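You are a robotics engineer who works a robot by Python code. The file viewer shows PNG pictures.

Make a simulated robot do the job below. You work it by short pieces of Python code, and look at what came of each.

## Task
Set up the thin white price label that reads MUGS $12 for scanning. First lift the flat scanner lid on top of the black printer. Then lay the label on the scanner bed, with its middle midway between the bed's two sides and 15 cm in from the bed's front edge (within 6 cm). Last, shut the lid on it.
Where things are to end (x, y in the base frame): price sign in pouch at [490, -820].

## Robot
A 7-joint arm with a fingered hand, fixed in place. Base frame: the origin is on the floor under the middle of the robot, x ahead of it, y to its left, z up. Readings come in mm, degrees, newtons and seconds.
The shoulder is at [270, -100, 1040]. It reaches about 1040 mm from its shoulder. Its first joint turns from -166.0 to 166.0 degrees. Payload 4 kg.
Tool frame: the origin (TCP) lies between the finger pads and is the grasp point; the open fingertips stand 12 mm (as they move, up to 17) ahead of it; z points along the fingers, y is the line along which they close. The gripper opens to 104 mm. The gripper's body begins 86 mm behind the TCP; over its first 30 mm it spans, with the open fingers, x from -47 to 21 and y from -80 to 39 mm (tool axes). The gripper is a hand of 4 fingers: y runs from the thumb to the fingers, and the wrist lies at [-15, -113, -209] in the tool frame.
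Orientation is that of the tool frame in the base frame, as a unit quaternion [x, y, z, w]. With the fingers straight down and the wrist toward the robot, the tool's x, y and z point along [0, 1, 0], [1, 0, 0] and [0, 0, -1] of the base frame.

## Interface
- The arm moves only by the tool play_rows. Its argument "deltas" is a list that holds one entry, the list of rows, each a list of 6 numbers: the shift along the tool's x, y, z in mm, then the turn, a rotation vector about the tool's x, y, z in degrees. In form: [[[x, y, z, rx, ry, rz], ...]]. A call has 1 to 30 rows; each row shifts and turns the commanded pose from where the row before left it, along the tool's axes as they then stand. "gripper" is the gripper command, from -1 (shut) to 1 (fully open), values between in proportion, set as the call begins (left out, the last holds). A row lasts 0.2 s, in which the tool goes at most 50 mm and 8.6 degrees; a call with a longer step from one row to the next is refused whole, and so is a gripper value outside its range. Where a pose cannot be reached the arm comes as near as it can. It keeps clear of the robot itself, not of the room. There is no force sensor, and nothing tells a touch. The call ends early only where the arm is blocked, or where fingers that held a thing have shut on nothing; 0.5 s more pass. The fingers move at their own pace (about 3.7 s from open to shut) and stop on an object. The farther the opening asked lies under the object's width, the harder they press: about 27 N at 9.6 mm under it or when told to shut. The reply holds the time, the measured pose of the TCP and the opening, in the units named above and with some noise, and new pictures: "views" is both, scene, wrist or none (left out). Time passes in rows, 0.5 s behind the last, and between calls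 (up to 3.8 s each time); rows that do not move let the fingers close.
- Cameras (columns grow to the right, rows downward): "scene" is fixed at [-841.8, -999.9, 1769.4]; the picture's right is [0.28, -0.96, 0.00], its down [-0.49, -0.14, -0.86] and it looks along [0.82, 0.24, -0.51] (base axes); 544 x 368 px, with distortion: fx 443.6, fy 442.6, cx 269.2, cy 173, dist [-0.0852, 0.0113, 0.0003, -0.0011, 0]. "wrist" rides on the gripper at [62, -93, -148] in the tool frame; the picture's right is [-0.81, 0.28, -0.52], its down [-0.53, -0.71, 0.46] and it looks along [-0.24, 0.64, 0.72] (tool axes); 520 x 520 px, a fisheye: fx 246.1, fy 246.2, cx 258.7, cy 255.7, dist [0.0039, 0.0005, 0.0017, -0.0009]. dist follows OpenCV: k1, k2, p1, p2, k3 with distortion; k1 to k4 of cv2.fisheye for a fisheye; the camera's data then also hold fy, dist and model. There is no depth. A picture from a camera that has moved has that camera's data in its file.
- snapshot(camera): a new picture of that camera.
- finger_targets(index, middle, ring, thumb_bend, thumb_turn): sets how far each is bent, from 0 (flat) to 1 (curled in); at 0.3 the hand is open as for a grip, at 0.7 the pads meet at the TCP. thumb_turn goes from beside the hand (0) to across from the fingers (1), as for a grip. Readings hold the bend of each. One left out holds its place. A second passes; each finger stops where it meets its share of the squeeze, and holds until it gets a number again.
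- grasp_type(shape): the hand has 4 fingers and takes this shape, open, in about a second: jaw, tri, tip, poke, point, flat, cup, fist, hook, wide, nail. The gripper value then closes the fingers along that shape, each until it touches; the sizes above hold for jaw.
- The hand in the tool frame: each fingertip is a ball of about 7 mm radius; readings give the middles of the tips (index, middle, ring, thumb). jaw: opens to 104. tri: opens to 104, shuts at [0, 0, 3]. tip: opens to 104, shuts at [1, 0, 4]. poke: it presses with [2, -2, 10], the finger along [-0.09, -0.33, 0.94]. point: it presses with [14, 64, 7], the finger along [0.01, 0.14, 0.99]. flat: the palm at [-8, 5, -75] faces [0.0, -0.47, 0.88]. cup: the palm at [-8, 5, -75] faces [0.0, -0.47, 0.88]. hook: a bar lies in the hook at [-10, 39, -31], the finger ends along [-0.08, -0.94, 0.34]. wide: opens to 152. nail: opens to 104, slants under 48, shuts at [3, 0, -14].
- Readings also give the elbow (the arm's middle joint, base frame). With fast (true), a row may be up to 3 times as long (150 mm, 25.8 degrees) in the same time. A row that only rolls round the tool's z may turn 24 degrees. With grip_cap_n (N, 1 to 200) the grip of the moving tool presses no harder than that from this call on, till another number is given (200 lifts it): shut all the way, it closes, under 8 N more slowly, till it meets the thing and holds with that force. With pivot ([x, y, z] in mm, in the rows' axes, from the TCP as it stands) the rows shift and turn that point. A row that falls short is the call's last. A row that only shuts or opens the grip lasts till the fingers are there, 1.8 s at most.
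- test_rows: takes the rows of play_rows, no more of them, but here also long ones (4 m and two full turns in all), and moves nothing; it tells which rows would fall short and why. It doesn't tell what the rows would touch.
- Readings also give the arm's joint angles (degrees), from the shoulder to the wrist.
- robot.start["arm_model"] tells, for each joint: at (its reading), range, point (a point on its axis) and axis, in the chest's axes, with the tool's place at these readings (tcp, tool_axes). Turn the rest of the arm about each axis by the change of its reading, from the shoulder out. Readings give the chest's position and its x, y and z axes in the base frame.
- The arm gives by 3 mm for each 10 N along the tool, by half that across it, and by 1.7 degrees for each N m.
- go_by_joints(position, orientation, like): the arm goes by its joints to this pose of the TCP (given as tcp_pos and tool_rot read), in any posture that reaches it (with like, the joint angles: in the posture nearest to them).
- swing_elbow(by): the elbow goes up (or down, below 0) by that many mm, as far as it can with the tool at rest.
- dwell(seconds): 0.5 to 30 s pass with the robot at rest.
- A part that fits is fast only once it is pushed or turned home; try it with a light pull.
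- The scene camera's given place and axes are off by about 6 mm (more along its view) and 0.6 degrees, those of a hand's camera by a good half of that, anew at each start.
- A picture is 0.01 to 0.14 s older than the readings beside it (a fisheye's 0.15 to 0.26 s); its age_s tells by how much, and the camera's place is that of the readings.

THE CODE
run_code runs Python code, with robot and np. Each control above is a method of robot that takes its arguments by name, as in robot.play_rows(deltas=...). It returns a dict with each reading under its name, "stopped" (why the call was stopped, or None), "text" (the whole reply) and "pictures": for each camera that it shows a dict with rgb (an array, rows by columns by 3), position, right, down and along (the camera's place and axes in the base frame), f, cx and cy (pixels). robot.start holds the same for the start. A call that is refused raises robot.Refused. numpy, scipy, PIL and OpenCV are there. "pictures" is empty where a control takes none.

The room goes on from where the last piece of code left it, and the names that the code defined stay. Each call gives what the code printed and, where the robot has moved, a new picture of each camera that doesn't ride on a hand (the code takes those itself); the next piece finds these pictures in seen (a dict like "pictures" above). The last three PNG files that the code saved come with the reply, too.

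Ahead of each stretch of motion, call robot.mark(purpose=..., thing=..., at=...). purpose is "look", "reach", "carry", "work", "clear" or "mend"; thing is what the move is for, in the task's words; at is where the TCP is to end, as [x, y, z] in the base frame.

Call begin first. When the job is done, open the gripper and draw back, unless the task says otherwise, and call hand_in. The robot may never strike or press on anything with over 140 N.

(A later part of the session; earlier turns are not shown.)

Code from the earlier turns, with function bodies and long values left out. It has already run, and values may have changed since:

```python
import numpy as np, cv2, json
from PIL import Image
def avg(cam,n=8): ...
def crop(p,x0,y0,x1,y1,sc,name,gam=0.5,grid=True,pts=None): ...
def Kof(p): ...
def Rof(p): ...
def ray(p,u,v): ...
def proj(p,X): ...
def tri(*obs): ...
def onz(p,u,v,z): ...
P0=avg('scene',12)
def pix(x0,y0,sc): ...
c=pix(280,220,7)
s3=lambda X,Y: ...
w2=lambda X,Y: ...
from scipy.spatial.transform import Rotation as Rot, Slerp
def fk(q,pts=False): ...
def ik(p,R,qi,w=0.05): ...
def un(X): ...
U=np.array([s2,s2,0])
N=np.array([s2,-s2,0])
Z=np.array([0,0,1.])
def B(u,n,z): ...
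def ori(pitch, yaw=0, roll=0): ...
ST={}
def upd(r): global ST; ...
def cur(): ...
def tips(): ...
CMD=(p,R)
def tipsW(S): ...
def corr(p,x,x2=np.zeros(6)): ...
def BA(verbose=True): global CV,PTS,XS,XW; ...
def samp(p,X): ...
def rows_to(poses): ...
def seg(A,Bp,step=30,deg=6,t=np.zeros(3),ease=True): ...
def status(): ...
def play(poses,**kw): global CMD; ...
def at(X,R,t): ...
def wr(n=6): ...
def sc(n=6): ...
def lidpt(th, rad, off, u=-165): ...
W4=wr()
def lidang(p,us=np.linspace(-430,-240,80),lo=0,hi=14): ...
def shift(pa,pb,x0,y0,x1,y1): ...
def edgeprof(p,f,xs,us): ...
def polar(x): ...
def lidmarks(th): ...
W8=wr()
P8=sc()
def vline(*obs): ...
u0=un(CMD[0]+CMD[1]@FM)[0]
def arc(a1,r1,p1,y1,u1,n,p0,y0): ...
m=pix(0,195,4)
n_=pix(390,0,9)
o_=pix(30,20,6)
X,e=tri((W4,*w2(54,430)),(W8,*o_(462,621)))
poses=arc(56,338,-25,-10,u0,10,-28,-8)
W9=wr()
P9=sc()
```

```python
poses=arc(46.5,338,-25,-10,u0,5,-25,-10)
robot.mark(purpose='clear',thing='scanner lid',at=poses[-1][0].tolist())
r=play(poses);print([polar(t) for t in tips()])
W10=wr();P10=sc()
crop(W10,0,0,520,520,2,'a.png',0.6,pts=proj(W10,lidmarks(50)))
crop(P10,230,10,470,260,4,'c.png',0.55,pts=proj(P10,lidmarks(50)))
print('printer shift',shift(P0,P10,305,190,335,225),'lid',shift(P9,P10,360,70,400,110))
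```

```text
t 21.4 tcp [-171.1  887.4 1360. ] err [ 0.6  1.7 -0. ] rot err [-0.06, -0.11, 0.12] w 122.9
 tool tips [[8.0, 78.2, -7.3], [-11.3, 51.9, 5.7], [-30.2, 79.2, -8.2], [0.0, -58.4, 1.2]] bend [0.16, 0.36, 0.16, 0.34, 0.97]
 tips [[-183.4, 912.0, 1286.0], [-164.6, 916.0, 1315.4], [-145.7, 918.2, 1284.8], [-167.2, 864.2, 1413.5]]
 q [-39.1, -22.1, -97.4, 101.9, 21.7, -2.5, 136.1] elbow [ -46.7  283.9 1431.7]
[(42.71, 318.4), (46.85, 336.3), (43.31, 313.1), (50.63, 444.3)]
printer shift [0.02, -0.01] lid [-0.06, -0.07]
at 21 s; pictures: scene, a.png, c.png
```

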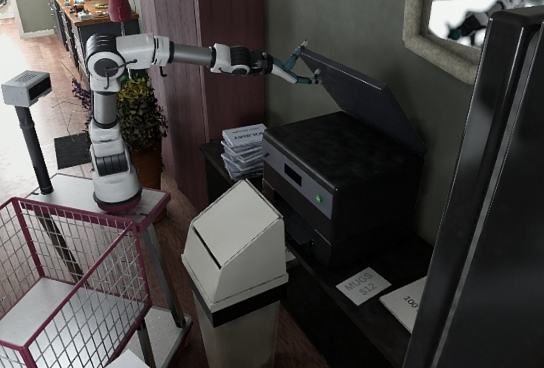

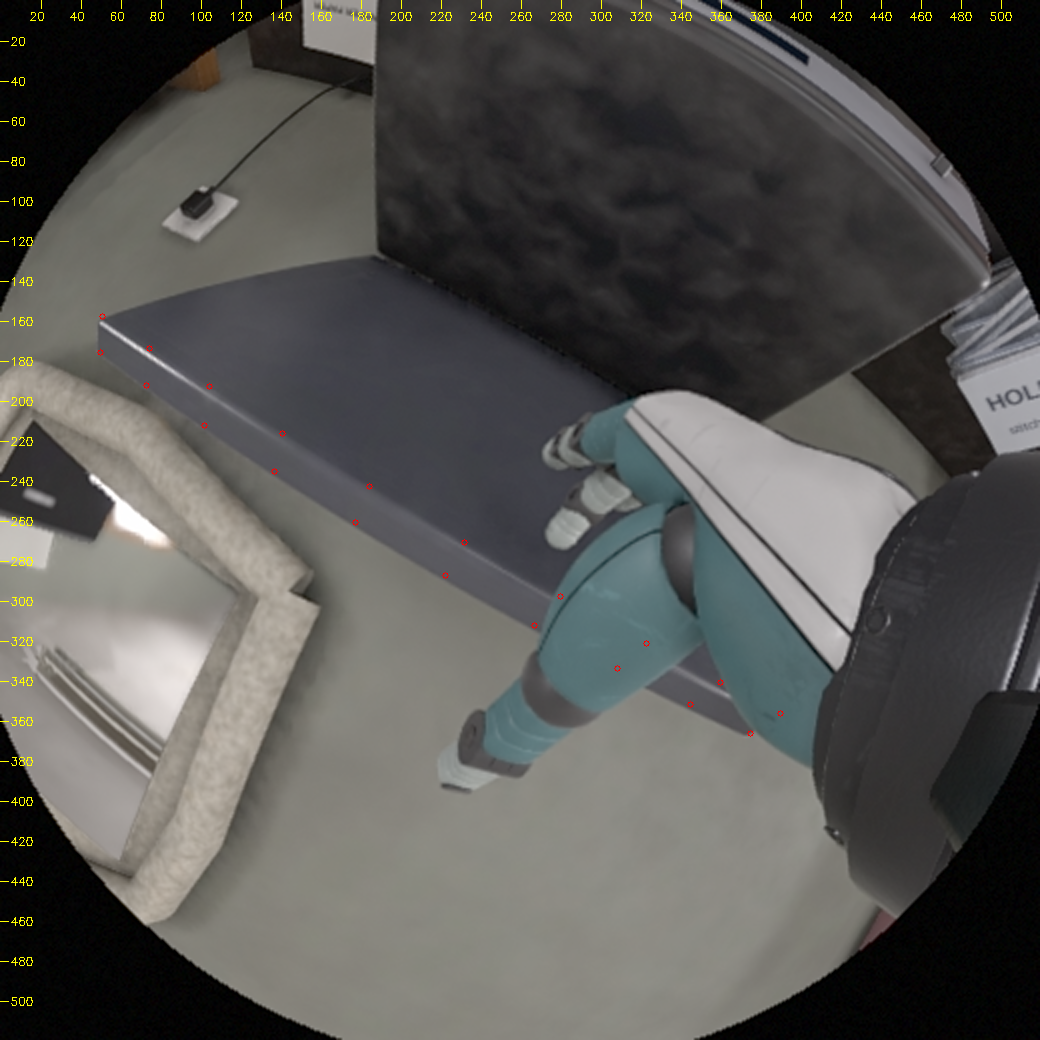

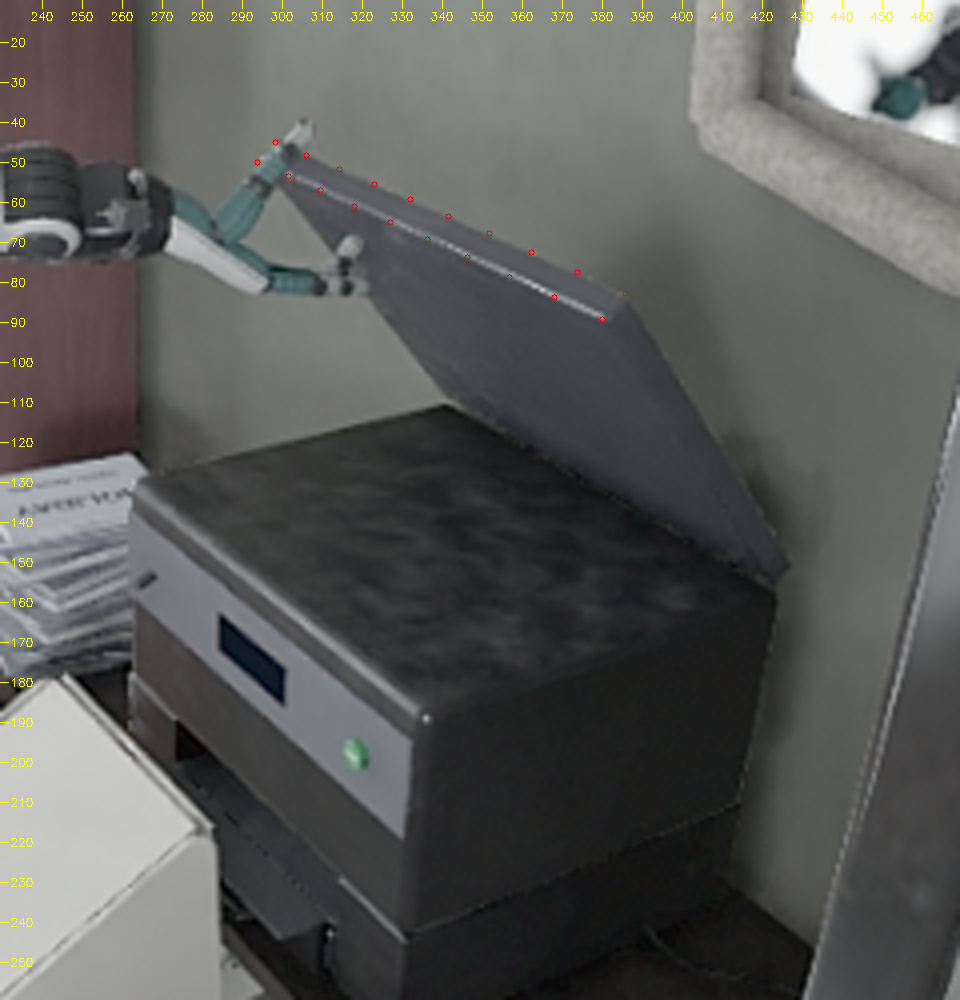

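```python
from scipy.interpolate import CubicSpline
print('edge P',[un(onz(CV['P'],*c(*p),743)) for p in [(60,160),(240,362),(520,670),(630,790),(820,985)]])
print('label',[un(onz(CV['P'],*c(*p),744)) for p in [(387,464),(546,604),(787,452),(624,323)]])
def topview(p,z,u0,u1,n0,n1,s=3,gam=.55):
    uu,nn=np.meshgrid(np.arange(u1,u0,-1/s),np.arange(n1,n0,-1/s))
    X=uu[...,None]*U+nn[...,None]*N+z*Z
    uv=proj(p,X.reshape(-1,3)).reshape(*uu.shape,2).astype(np.float32)
    im=cv2.remap(p['rgb'].astype(np.float32),uv[...,0],uv[...,1],cv2.INTER_CUBIC)
    im=(np.clip(im/255,0,1)**gam*255).astype(np.uint8).copy()
    for u in range(int(u0)//20*20+20,int(u1),20):
        X=int((u1-u)*s);cv2.line(im,(X,0),(X,8),(255,255,0));cv2.putText(im,str(u),(X-16,20),0,.36,(255,255,0))
    for n in range(int(n0)//20*20+20,int(n1),20):
        Y=int((n1-n)*s);cv2.line(im,(0,Y),(8,Y),(255,255,0));cv2.putText(im,str(n),(10,Y+4),0,.36,(255,255,0))
        for u in range(int(u0)//20*20+20,int(u1),20): cv2.circle(im,(int((u1-u)*s),Y),1,(255,255,0),-1)
    return im
def path(wps,step=40,deg=7):
    wps=[CMD]+wps;Ps=np.array([w[0] for w in wps]);R0=wps[0][1]
    rv=np.array([Rot.from_matrix(R0.T@w[1]).as_rotvec() for w in wps])
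    dl=[max(np.linalg.norm(Ps[i+1]-Ps[i])/step,np.degrees(np.linalg.norm(rv[i+1]-rv[i]))/deg) for i in range(len(wps)-1)]
    t=np.r_[0,np.cumsum(dl)];cs=CubicSpline(t,np.c_[Ps,rv],bc_type='natural');n=int(np.ceil(t[-1]*1.28))
    ss=np.linspace(0,1,n+1)[1:];ss=.5*ss+.5*(3*ss**2-2*ss**3)
    return [(x[:3],R0@Rot.from_rotvec(x[3:]).as_matrix()) for x in cs(ss*t[-1])]
TH=np.array([0.2,-59.1,2.3])
PRE=at(B(-568,735,815),ori(28,-10),TH)
poses=path([(B(-250,750,1275),ori(-12,-10)),(B(-470,680,1010),ori(12,-10)),PRE],step=45)
print(len(poses),robot.test_rows(deltas=[rows_to(poses+[at(B(-568,820,746),ori(28,-10),TH),at(B(-570,752,746),ori(28,-10),TH),(B(-573,725,744),ori(0,-10))])])['text'])
q=ST['joint angles']
for T in poses[::3]+[PRE,at(B(-568,820,746),ori(28,-10),TH),(B(-573,725,744),ori(0,-10))]:
    q,e=ik(*T,q);ps=fk(q,True)[2];print(un(T[0]),q,round(e,1),un(ps[3]),un(ps[5]))
Image.fromarray(np.hstack([topview(p,743.5,-660,-460,700,960,2.5) for p in (CV['P'],CV['W0'],CV['W1'])])).save('a.png')
```

```text
edge P [array([-267.9,  750.2,  743. ]), array([-434.7,  748.6,  743. ]), array([-647.2,  748.4,  743. ]), array([-719.2,  748.5,  743. ]), array([-827.8,  752.4,  743. ])]
label [array([-523.1,  769.2,  744. ]), array([-624.5,  779.8,  744. ]), array([-608. ,  931.1,  744. ]), array([-504.4,  921.3,  744. ])]
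23 every row is in reach
fingertips at the last pose, as now bent (base frame): [[97.0, -917.0, 666.0], [120.0, -917.0, 693.0], [127.0, -894.0, 665.0], [108.0, -920.0, 803.0]]
[-179.3  869.2 1351.5] [-33.7 -22.4 -93.5 104.1  21.3  -1.3 135.8] 0.0 [ -48.8  268.7 1430.2] [-123.1  635.  1372.6]
[-212.6  802.8 1314.8] [-16.7 -24.5 -83.6 110.1  19.6   5.4 133.9] 0.0 [ -50.4  215.3 1426.8] [-157.   572.  1360.3]
[-267.1  733.5 1257.2] [ -7.7 -28.1 -84.4 113.   16.   14.1 130.2] 0.0 [ -60.8  174.2 1414.9] [-212.9  510.8 1334.1]
[-346.6  691.3 1173.3] [ -14.2  -33.  -100.1  109.3    8.8   21.4  127.2] 0.0 [-103.7  174.5 1391.1] [-294.9  482.4 1283.4]
[-431.5  678.7 1069.6] [ -27.6  -40.9 -118.5   99.8   -0.9   26.4  127.4] 0.0 [-169.6  207.7 1347. ] [-383.   488.4 1210.4]
[-495.7  683.4  959.9] [ -39.2  -50.6 -131.8   88.5   -8.3   29.8  128.7] 0.0 [-226.3  256.2 1287.4] [-450.9  513.9 1125.8]
[-534.2  693.6  859.6] [ -47.6  -60.1 -140.5   77.6  -13.    32.5  129.9] 0.0 [-261.6  304.6 1223.8] [-492.8  543.8 1044. ]
[-557.4  703.3  782.4] [ -53.5  -68.4 -145.5   67.2  -15.7   35.6  130.6] 0.0 [-278.8  343.8 1164.9] [-518.8  569.2  978.9]
[-562.6  705.7  763.9] [ -54.8  -70.6 -146.5   64.1  -16.2   36.7  130.6] 0.0 [-281.4  353.5 1148.8] [-524.7  575.5  963.1]
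[-562.6  790.7  694.9] [ -65.4  -83.4 -147.    44.1  -17.6   40.8  132.7] 0.0 [-270.9  430.4 1054.2] [-524.7  660.5  894.1]
[-573.  725.  744.] [ -43.5  -84.  -131.9   66.3   11.8   21.    89.1] 0.2 [-305.4  279.9 1056.9] [-521.6  518.3  858.4]
at 21 s; pictures: scene, a.png
```

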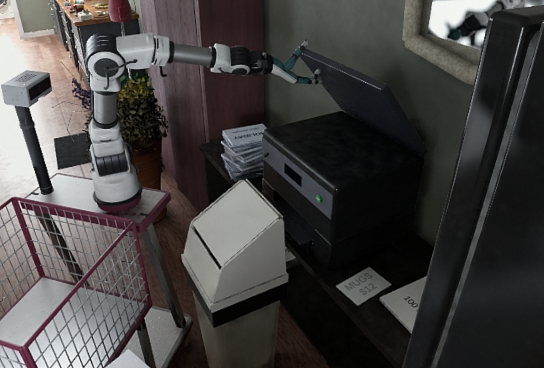

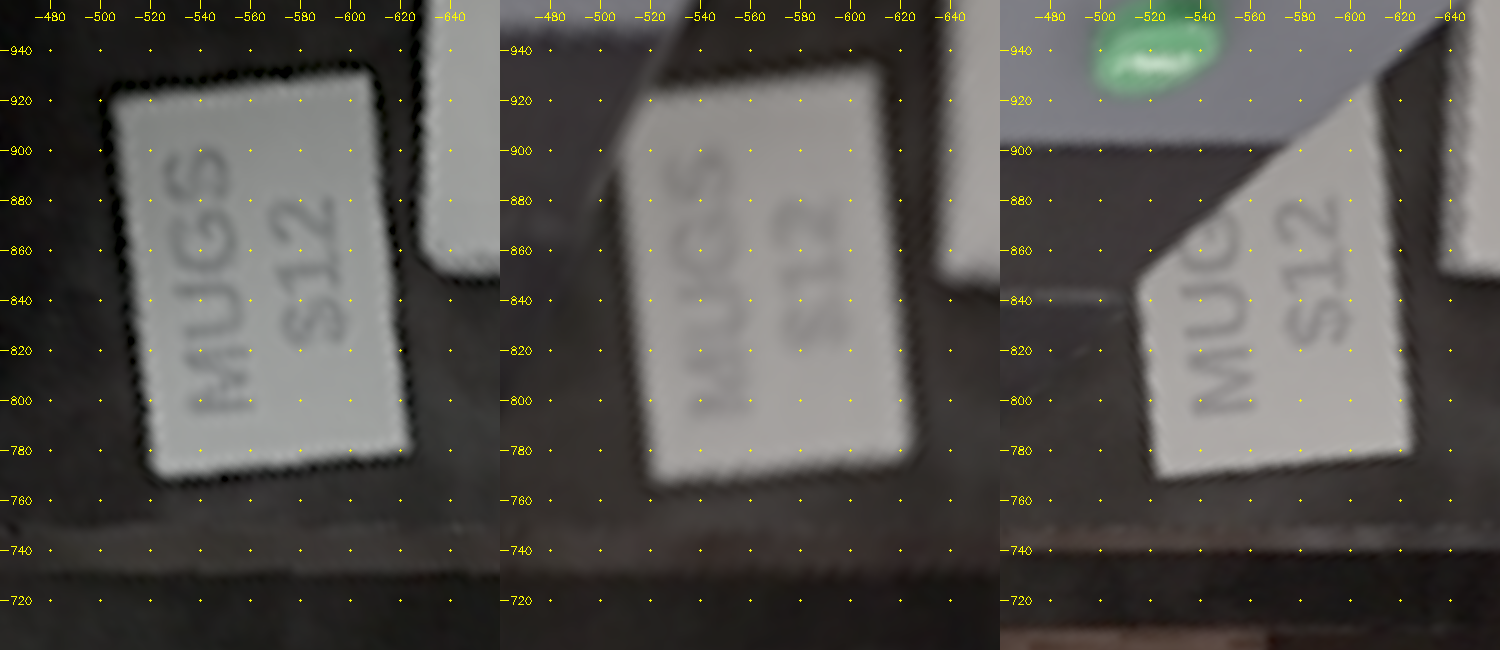

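```python
PRE=at(B(-568,745,800),ori(28,-10),TH)
poses=path([(B(-250,750,1275),ori(-12,-10)),(B(-470,680,1010),ori(12,-10)),PRE],step=45)
print(max(np.linalg.norm(r[:3]) for r in rows_to(poses)))
robot.mark(purpose='reach',thing='price label',at=PRE[0].tolist())
r=play(poses,gripper=1)
W11r=avg('wrist',8);W11=corr(W11r,XW);P11=sc();S11=ST
crop(W11,0,0,520,520,2,'a.png',0.5,pts=proj(W11,[PTS[k] for k in PTS]+[B(u,749,743) for u in range(-800,-400,50)]))
crop(P11,150,20,470,368,3,'c.png',0.55,pts=proj(P11,tipsW(ST)))
Image.fromarray(topview(W11,743.5,-680,-460,690,960,4)).save('b.png')
print('lid',shift(P9,P11,360,70,400,110))
```

```text
44.20750656146182
t 26.5 tcp [-562.2  713.5  748.7] err [ 0.4 -2.2 -0.2] rot err [-0.01, -0.1, -0.12] w 95.6
 tool tips [[6.1, 57.8, 3.2], [-11.3, 58.5, 3.7], [-26.5, 59.6, 0.3], [0.0, -58.4, 1.2]] bend [0.31, 0.3, 0.3, 0.28, 0.97]
 tips [[-564.1, 688.5, 696.2], [-547.0, 691.6, 695.3], [-531.4, 690.8, 695.9], [-567.0, 741.6, 799.7]]
 q [-53.1, -74.6, -139.2, 62.0, -27.7, 38.2, 136.9] elbow [-289.8  347.  1123.5]
lid [-0.18, -0.11]
at 28 s; pictures: scene, a.png, c.png, b.png
```

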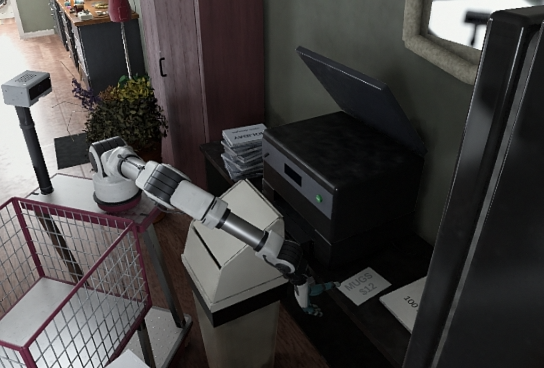

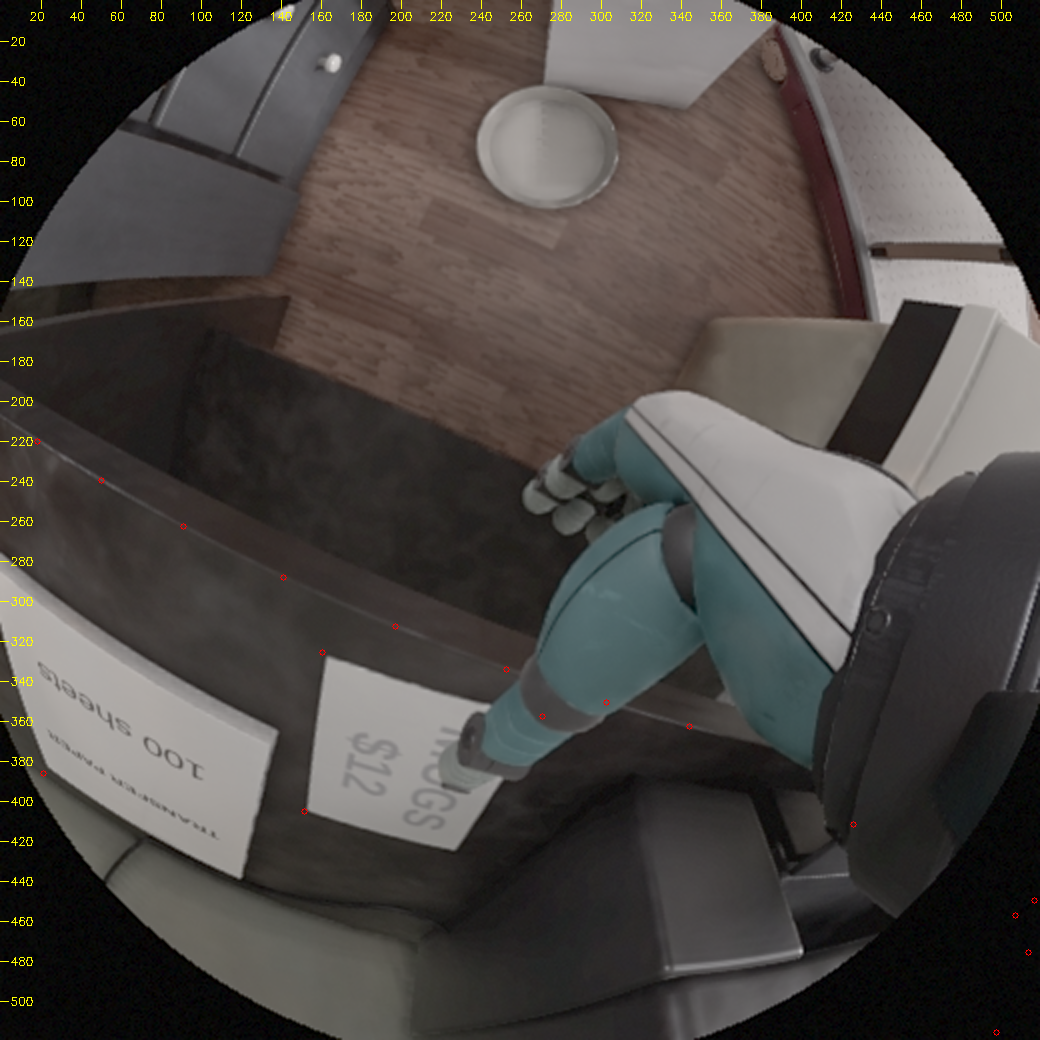

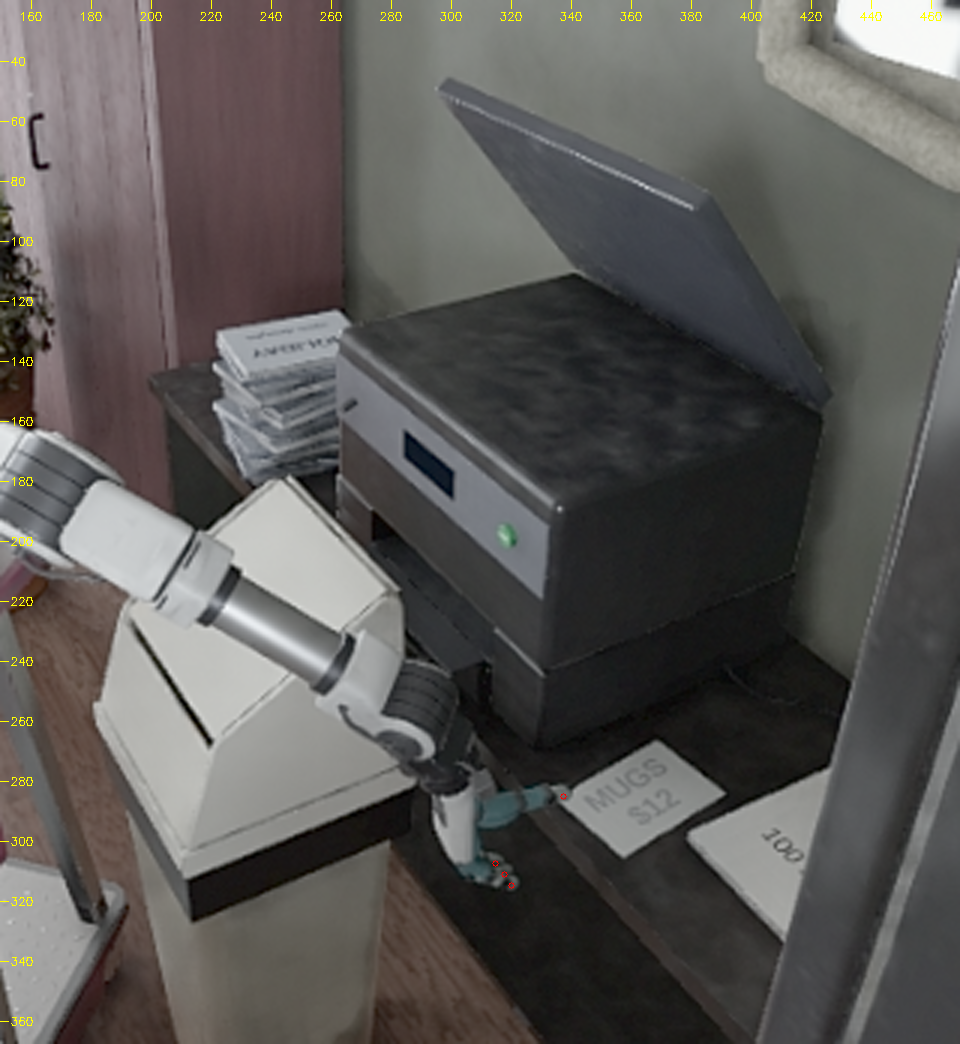

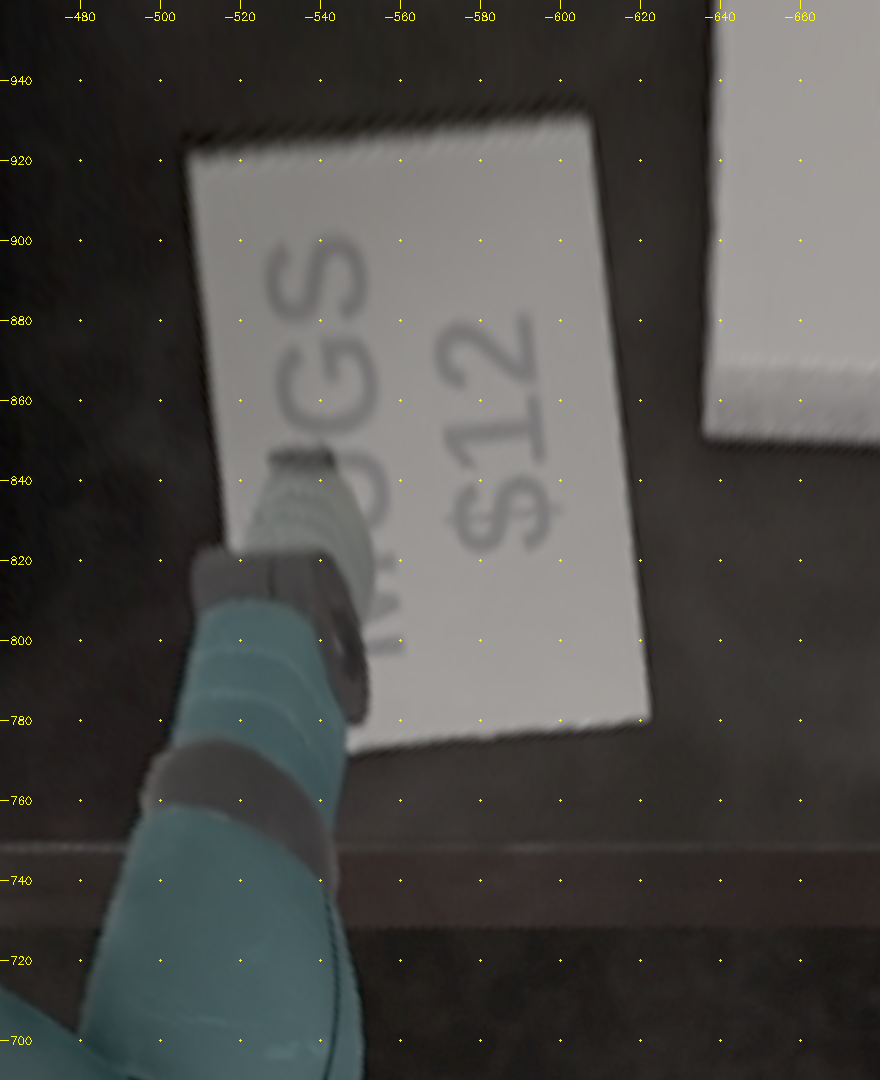

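```python
TH=np.array([0,-58.4,1.2])
T1=at(B(-566,790,768),ori(28,-9),TH);T2=at(B(-566,822,760),ori(28,-8),TH);T3=at(B(-566,825,749.5),ori(28,-8),TH)
poses=path([T1,T2],step=22)+seg(T2,T3,step=4,t=TH)
print(robot.test_rows(deltas=[rows_to(poses)])['text'])
robot.mark(purpose='reach',thing='price label',at=T3[0].tolist())
r=play(poses)
W12=wr();P12=sc()
crop(W12,60,200,380,520,3,'a.png',0.5,pts=proj(W12,[B(u,747.5,743.5) for u in range(-800,-400,50)]))
crop(P12,250,200,430,350,6,'c.png',0.55,pts=proj(P12,tipsW(ST)))
Image.fromarray(topview(W12,744.5,-680,-460,690,960,4)).save('b.png')
```

```text
would fall short: row 10 (row 10: joint 2, 3 at its end (1 is at the shoulder); short by 4.0 mm and 0.0 degrees; another posture of the arm reaches the last pose)
fingertips at the last pose, as now bent (base frame): [[146.0, -945.0, 646.0], [160.0, -935.0, 645.0], [170.0, -922.0, 646.0], [183.0, -985.0, 750.0]]
t 32.3 tcp [-560.9  795.2  703. ] err [ 1.2 -1.6  4.5] rot err [0.07, -0.02, -0.16] w 95.6
 tool tips [[6.1, 57.8, 3.2], [-11.3, 58.5, 3.7], [-26.5, 59.6, 0.3], [0.0, -58.4, 1.2]] bend [0.31, 0.3, 0.3, 0.28, 0.97]
 tips [[-563.7, 770.3, 650.4], [-546.5, 772.8, 649.6], [-530.9, 771.5, 650.1], [-564.7, 823.4, 754.0]]
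 q [-65.7, -83.3, -146.2, 43.0, -17.6, 42.5, 130.7] elbow [-269.6  428.3 1056.3]
at 34 s; pictures: scene, a.png, c.png, b.png
```

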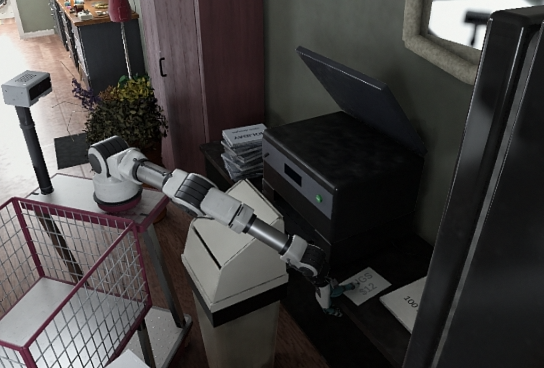

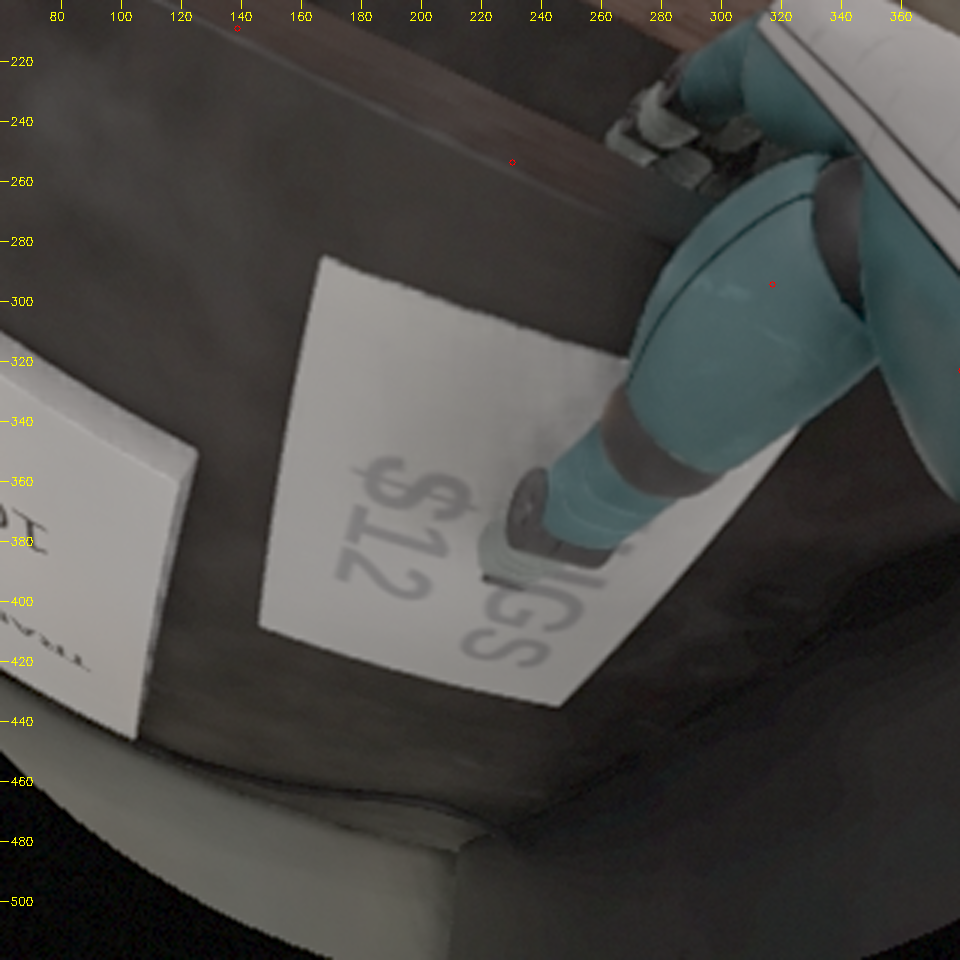

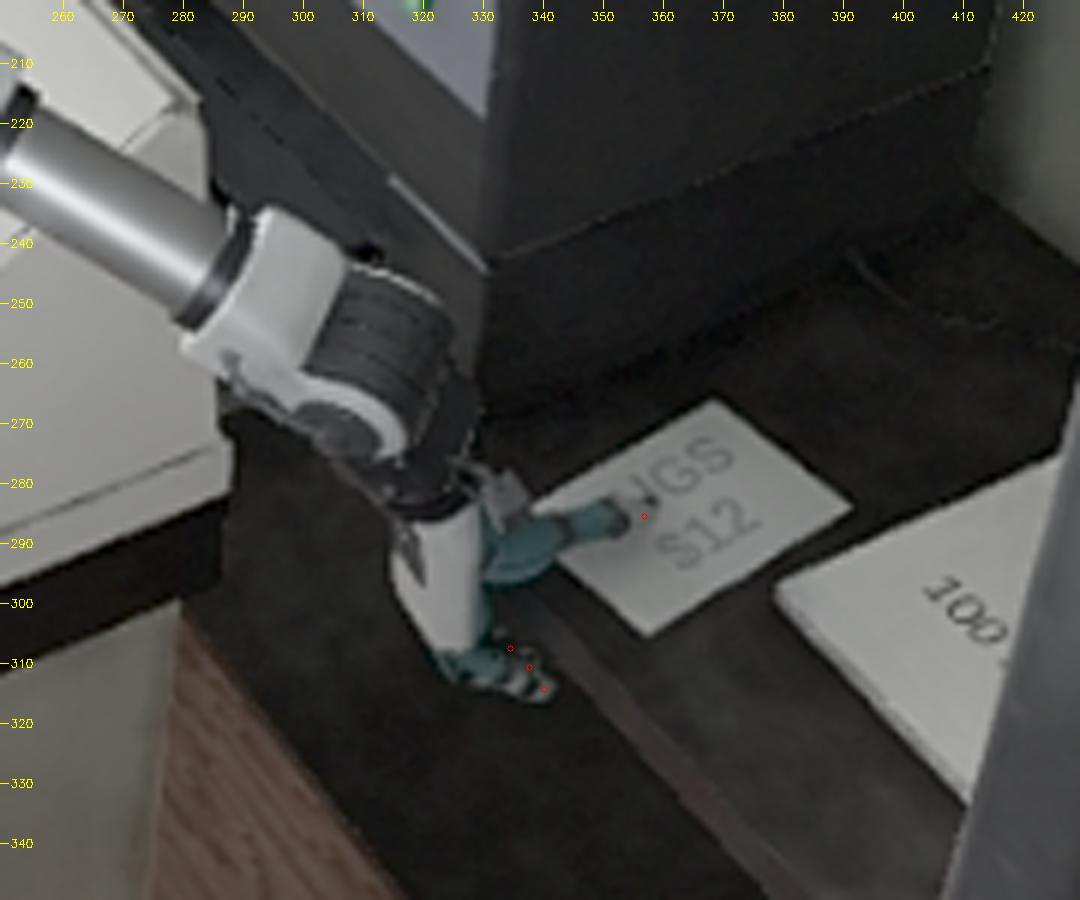

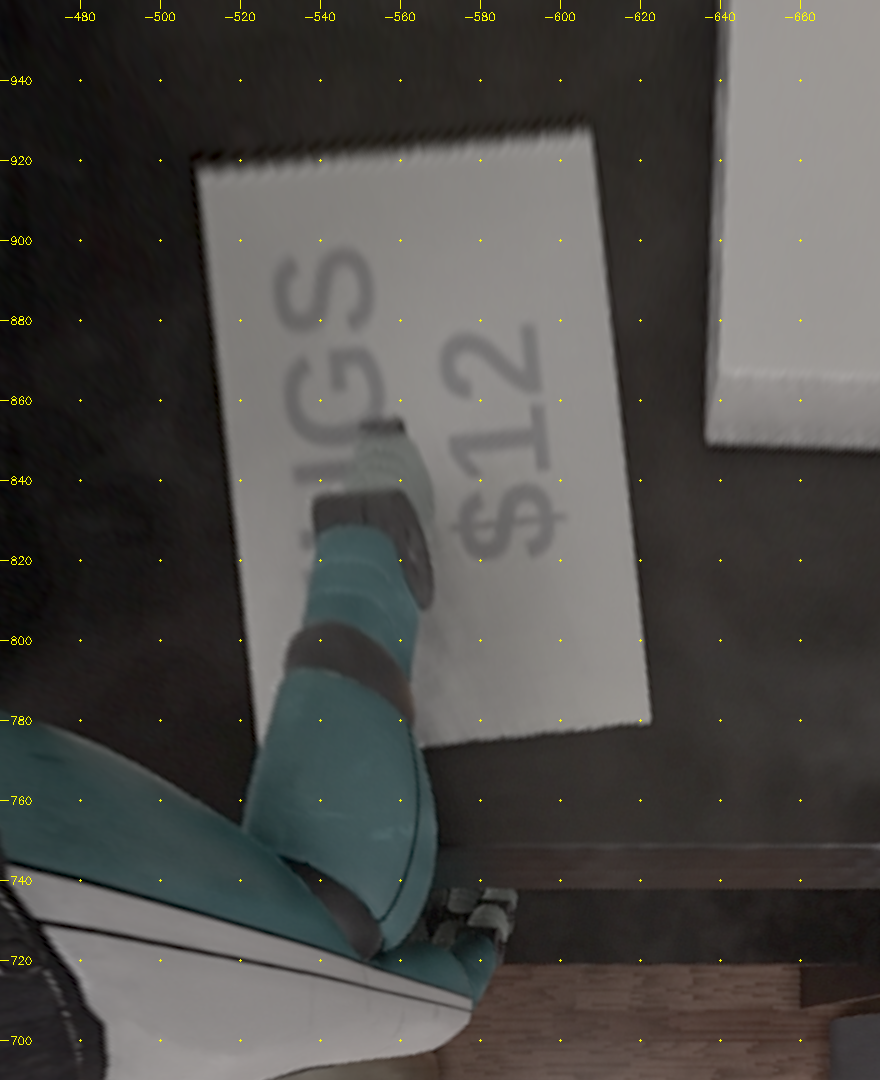

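```python
print(r['text'])
t=robot.test_rows(deltas=[[[0,0,0,0,0,0]]]);print(t)
print([CMD[0]+CMD[1]@np.array(x) for x in ST['fingertips']]);print(tipsW(ST))
for pt,yw in [(31,-8),(31,-12),(28,-15),(32,-13)]:
    T=at(B(-566,824,744),ori(pt,yw),TH)
    q,e=ik(*T,ST['joint angles']);print(pt,yw,robot.test_rows(deltas=[rows_to(seg(CMD,T,step=4,t=TH))])['text'][:120],un(fk(q,True)[2][5]))
```

```text
time_s: 32.3
tcp_pos: [165.7, -958.9, 703.0]
tool_rot: [-0.273, 0.812, -0.489, 0.163]
gripper_width: 95.6
shape: jaw
bend: [0.31, 0.3, 0.3, 0.28, 0.97]
fingertips: [[6.1, 57.8, 3.2], [-11.3, 58.5, 3.7], [-26.5, 59.6, 0.3], [0.0, -58.4, 1.2]]
joint angles: [-65.7, -83.3, -146.2, 43.0, -17.6, 42.5, 130.7]
elbow: [112.2, -493.5, 1056.3]
out of reach, approached as far as the arm can: row 10 (row 10: joint 2, 3 at its end (1 is at the shoulder); short by 4.0 mm and 0.0 degrees)
joints allow a turn about the tool's z of: [0.0, -30.0]
chest position: [272.0, -2.2, 1038.8]
chest axes: [[1.0, 0.0, -0.001], [0.0, 1.0, 0.0028], [0.001, -0.0028, 1.0]]
{'stopped': None, 'text': 'every row is in reach\nfingertips at the last pose, as now bent (base frame): [[146.0, -943.0, 649.0], [160.0, -933.0, 648.0], [170.0, -920.0, 648.0], [183.0, -982.0, 753.0]]', 'every row is in reach': '', 'fingertips at the last pose, as now bent (base frame)': [[146.0, -943.0, 649.0], [160.0, -933.0, 648.0], [170.0, -920.0, 648.0], [183.0, -982.0, 753.0]], 'pictures': {}}
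[array([ 146.5, -945.1,  646. ]), array([ 160.5, -934.7,  645.1]), array([ 170.5, -922.8,  645.7]), array([ 183.1, -983.6,  749.5])]
[[ 146.1 -943.3  650.4]
 [ 160.1 -932.9  649.6]
 [ 170.1 -920.9  650.1]
 [ 182.9 -981.5  754. ]]
31 -8 every row is in reach
fingertips at the last pose, as now bent (base frame): [[142.0, -938.0, 646.0], [156.0, -928.0, 64 [-526.6  670.8  901.3]
31 -12 every row is in reach
fingertips at the last pose, as now bent (base frame): [[145.0, -935.0, 646.0], [160.0, -926.0, 64 [-519.5  675.1  900.3]
28 -15 every row is in reach
fingertips at the last pose, as now bent (base frame): [[150.0, -938.0, 643.0], [165.0, -930.0, 64 [-509.9  670.   892.2]
32 -13 every row is in reach
fingertips at the last pose, as now bent (base frame): [[145.0, -933.0, 647.0], [160.0, -924.0, 64 [-517.5  678.6  903. ]
at 36 s; pictures: scene
```

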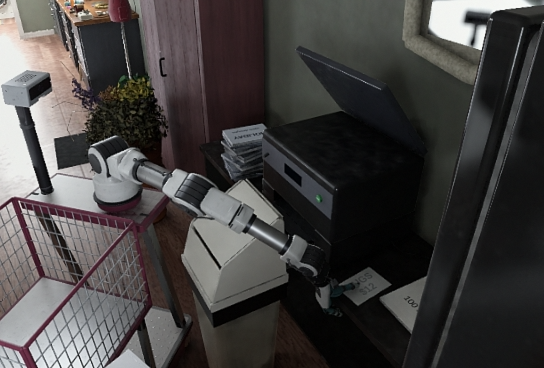

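```python
KEY='fingertips at the last pose, as now bent (base frame)'
def sync(n=14):
    global CMD
    rng=np.random.default_rng(0);A=[];Bq=[]
    for i in range(n):
        dd=rng.uniform(-120,120,3);t=robot.test_rows(deltas=[[[*dd,0,0,0]]])
        A+=list(np.array(ST['fingertips'])+dd);Bq+=t[KEY]
    A=np.array(A);Bq=np.array(Bq);R,_=Rot.align_vectors(Bq-Bq.mean(0),A-A.mean(0));R=R.as_matrix();p=Bq.mean(0)-R@A.mean(0)
    print('sync',un(p-CMD[0]),np.degrees(Rot.from_matrix(CMD[1].T@R).as_rotvec()).round(2).tolist(),'res',np.std(A@R.T+p-Bq));CMD=(p,R)
sync()
T=at(B(-566,825,747.5),ori(31,-10),TH)
robot.mark(purpose='reach',thing='price label',at=T[0].tolist())
r=play(seg(CMD,T,step=3,t=TH))
W13=wr()
Image.fromarray(topview(W13,743.5,-680,-460,690,960,4)).save('b.png')
```

```text
sync [ 1.2 -1.4  2.9] [0.02, 0.19, -0.06] res 0.4616643685862
t 40.1 tcp [-560.6  793.2  700.2] err [ 0.  -1.1  2.1] rot err [0.37, -0.22, -0.12] w 95.6
 tool tips [[6.1, 57.8, 3.2], [-11.3, 58.5, 3.7], [-26.5, 59.6, 0.3], [0.0, -58.4, 1.2]] bend [0.31, 0.3, 0.3, 0.28, 0.97]
 tips [[-562.1, 765.9, 648.8], [-544.9, 768.9, 648.0], [-529.4, 768.1, 648.8], [-565.8, 823.6, 749.8]]
 q [-67.0, -83.0, -147.8, 42.2, -18.9, 44.1, 134.7] elbow [-266.1  440.5 1057.4]
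at 41 s; pictures: scene, b.png
```

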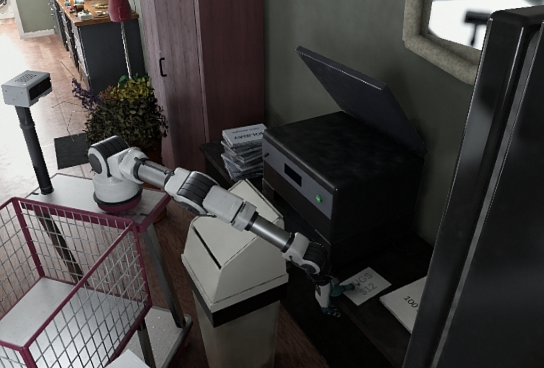

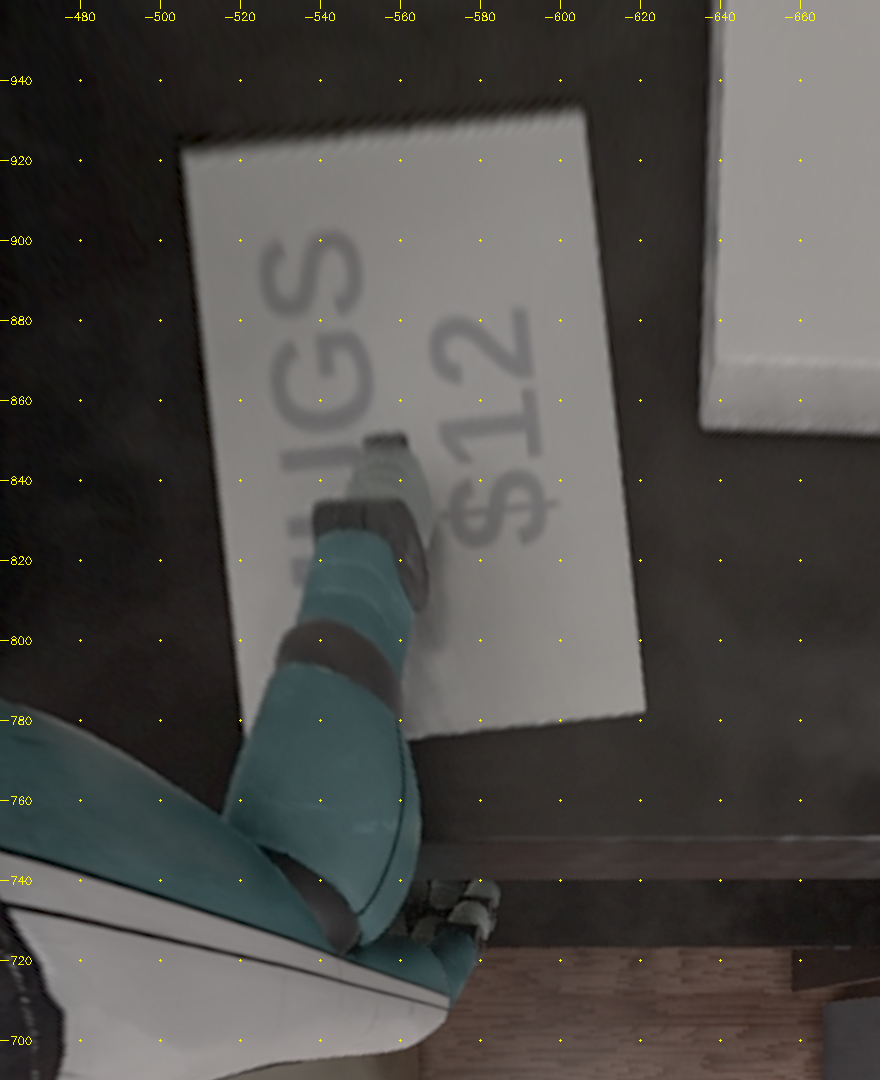

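```python
T=at(B(-566,792,746.5),ori(31,-10),TH)
robot.mark(purpose='work',thing='price label',at=at(B(-566,758,746.5),ori(31,-10),TH)[0].tolist())
r=play(seg(CMD,T,step=7,t=TH));print([l for l in r['text'].split('\n') if 'reach' in l])
W14=wr();P14=sc()
Image.fromarray(np.hstack([topview(p,743.5,-660,-480,690,960,3.5) for p in (W14,P14)])).save('b.png')
```

```text
t 42.5 tcp [-561.7  760.2  697.5] err [-1.1 -1.2  0.4] rot err [0.18, -0.19, -0.22] w 95.6
 tool tips [[6.1, 57.8, 3.2], [-11.3, 58.5, 3.7], [-26.5, 59.6, 0.3], [0.0, -59.9, 0.8]] bend [0.31, 0.3, 0.3, 0.27, 0.97]
 tips [[-563.2, 732.7, 646.2], [-546.1, 735.7, 645.3], [-530.5, 734.8, 646.1], [-566.9, 791.2, 748.5]]
 q [-60.9, -82.0, -141.3, 49.7, -28.6, 41.8, 138.1] elbow [-280.7  400.8 1066.5]
[]
at 44 s; pictures: scene, b.png
```

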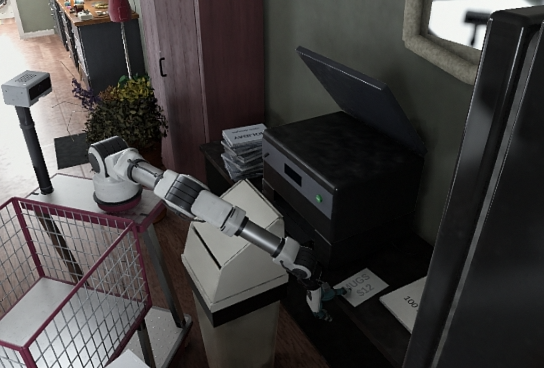

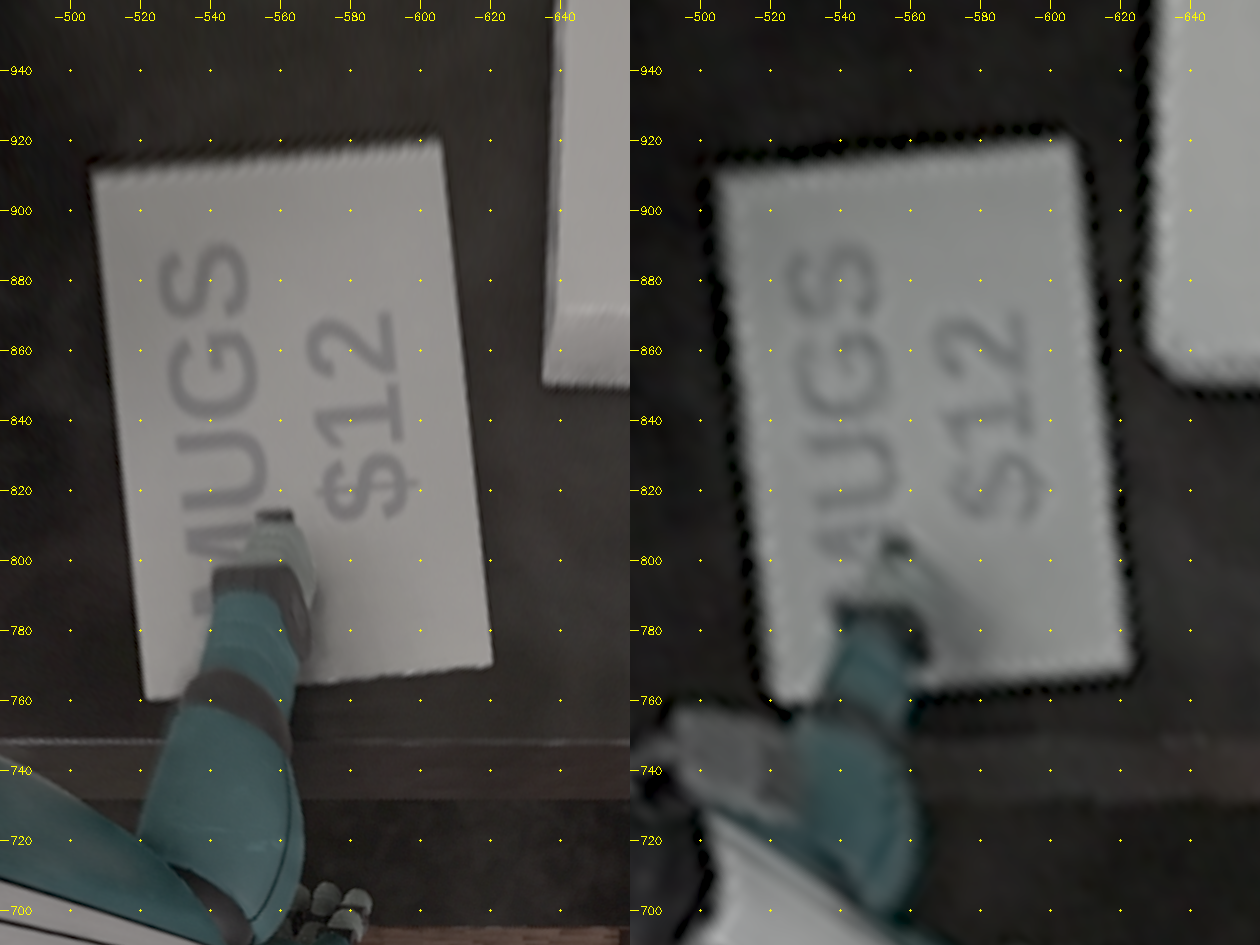

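```python
T0=at(B(-566,790,742),ori(31,-10),TH);T=at(B(-566,763,742),ori(31,-10),TH)
robot.mark(purpose='work',thing='price label',at=T[0].tolist())
r=play(seg(CMD,T0,step=4,t=TH)+seg(T0,T,step=7,t=TH));print([l for l in r['text'].split('\n') if 'reach' in l])
W15=wr();P15=sc()
Image.fromarray(np.hstack([topview(p,743.5,-660,-480,680,950,3.5) for p in (W15,P15)])).save('b.png')
```

```text
t 45.6 tcp [-561.4  733.1  695.1] err [-0.8  0.8  2.5] rot err [0.47, -0.16, -0.32] w 93.0
 tool tips [[6.1, 57.8, 3.2], [-11.3, 58.5, 3.7], [-26.5, 59.6, 0.3], [0.0, -61.0, -0.7]] bend [0.31, 0.3, 0.3, 0.38, 0.97]
 tips [[-563.1, 705.9, 643.7], [-546.0, 708.9, 642.8], [-530.4, 708.0, 643.5], [-566.4, 763.1, 748.0]]
 q [-57.5, -80.4, -141.5, 55.1, -28.9, 39.0, 137.4] elbow [-287.2  376.5 1078. ]
[]
at 47 s; pictures: scene, b.png
```

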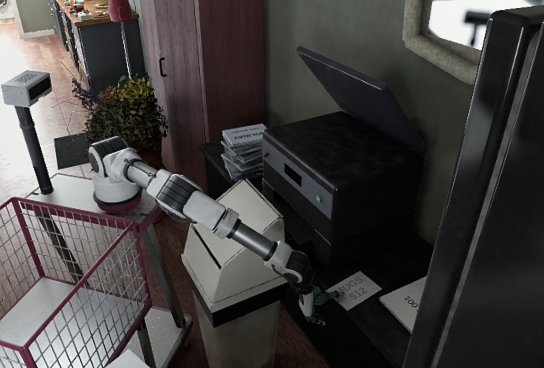

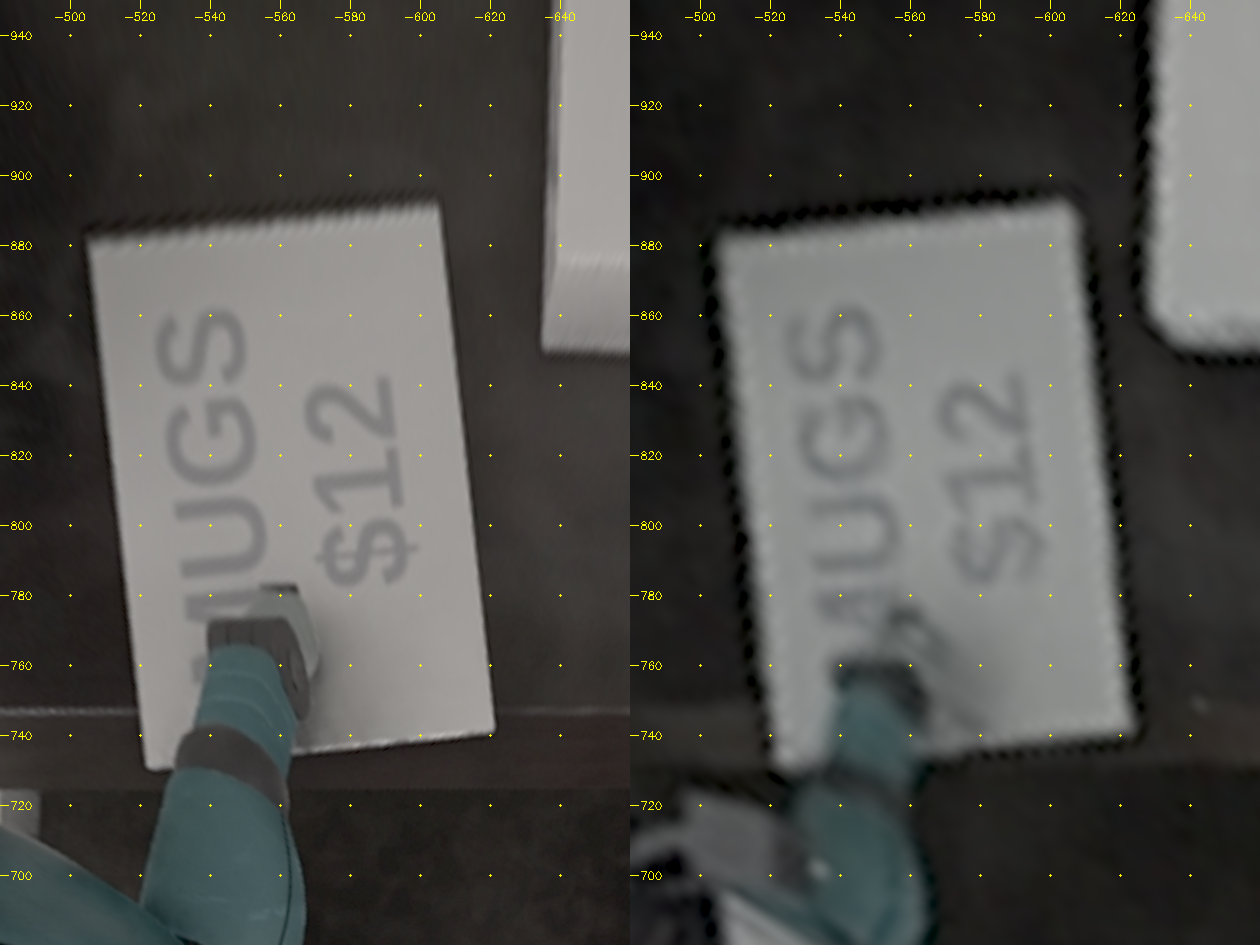

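```python
Rr=ori(31,-10)
pts=[(764,751),(768,759),(779,762),(791,762),(799,758),(801,751),(800,745),(798,742),(793,742),(786,742),(779,742),(772,742),(767,742),(765,742)]
poses=[at(B(-566,n,z),Rr,TH) for n,z in pts]
print(robot.test_rows(deltas=[rows_to(poses)])['text'][:150])
robot.mark(purpose='work',thing='price label',at=poses[-1][0].tolist())
r=play(poses);print([l for l in r['text'].split('\n') if 'reach' in l])
W16=wr();P16=sc()
Image.fromarray(np.hstack([topview(p,743.5,-660,-480,660,930,3.5) for p in (W16,P16)])).save('b.png')
```

```text
every row is in reach
fingertips at the last pose, as now bent (base frame): [[102.0, -897.0, 641.0], [116.0, -887.0, 640.0], [127.0, -875.0, 641.0], 
t 52.1 tcp [-560.7  732.1  694.6] err [-0.1 -2.3  2. ] rot err [0.1, -0.16, -0.11] w 95.3
 tool tips [[6.1, 57.8, 3.2], [-11.3, 58.5, 3.7], [-26.5, 59.6, 0.3], [-0.3, -60.8, 0.6]] bend [0.31, 0.3, 0.3, 0.34, 0.97]
 tips [[-562.1, 704.5, 643.4], [-545.0, 707.5, 642.5], [-529.4, 706.7, 643.3], [-565.8, 763.4, 746.5]]
 q [-57.7, -80.3, -141.6, 55.1, -28.9, 39.4, 137.7] elbow [-285.7  379.5 1079.7]
[]
at 53 s; pictures: scene, b.png
```

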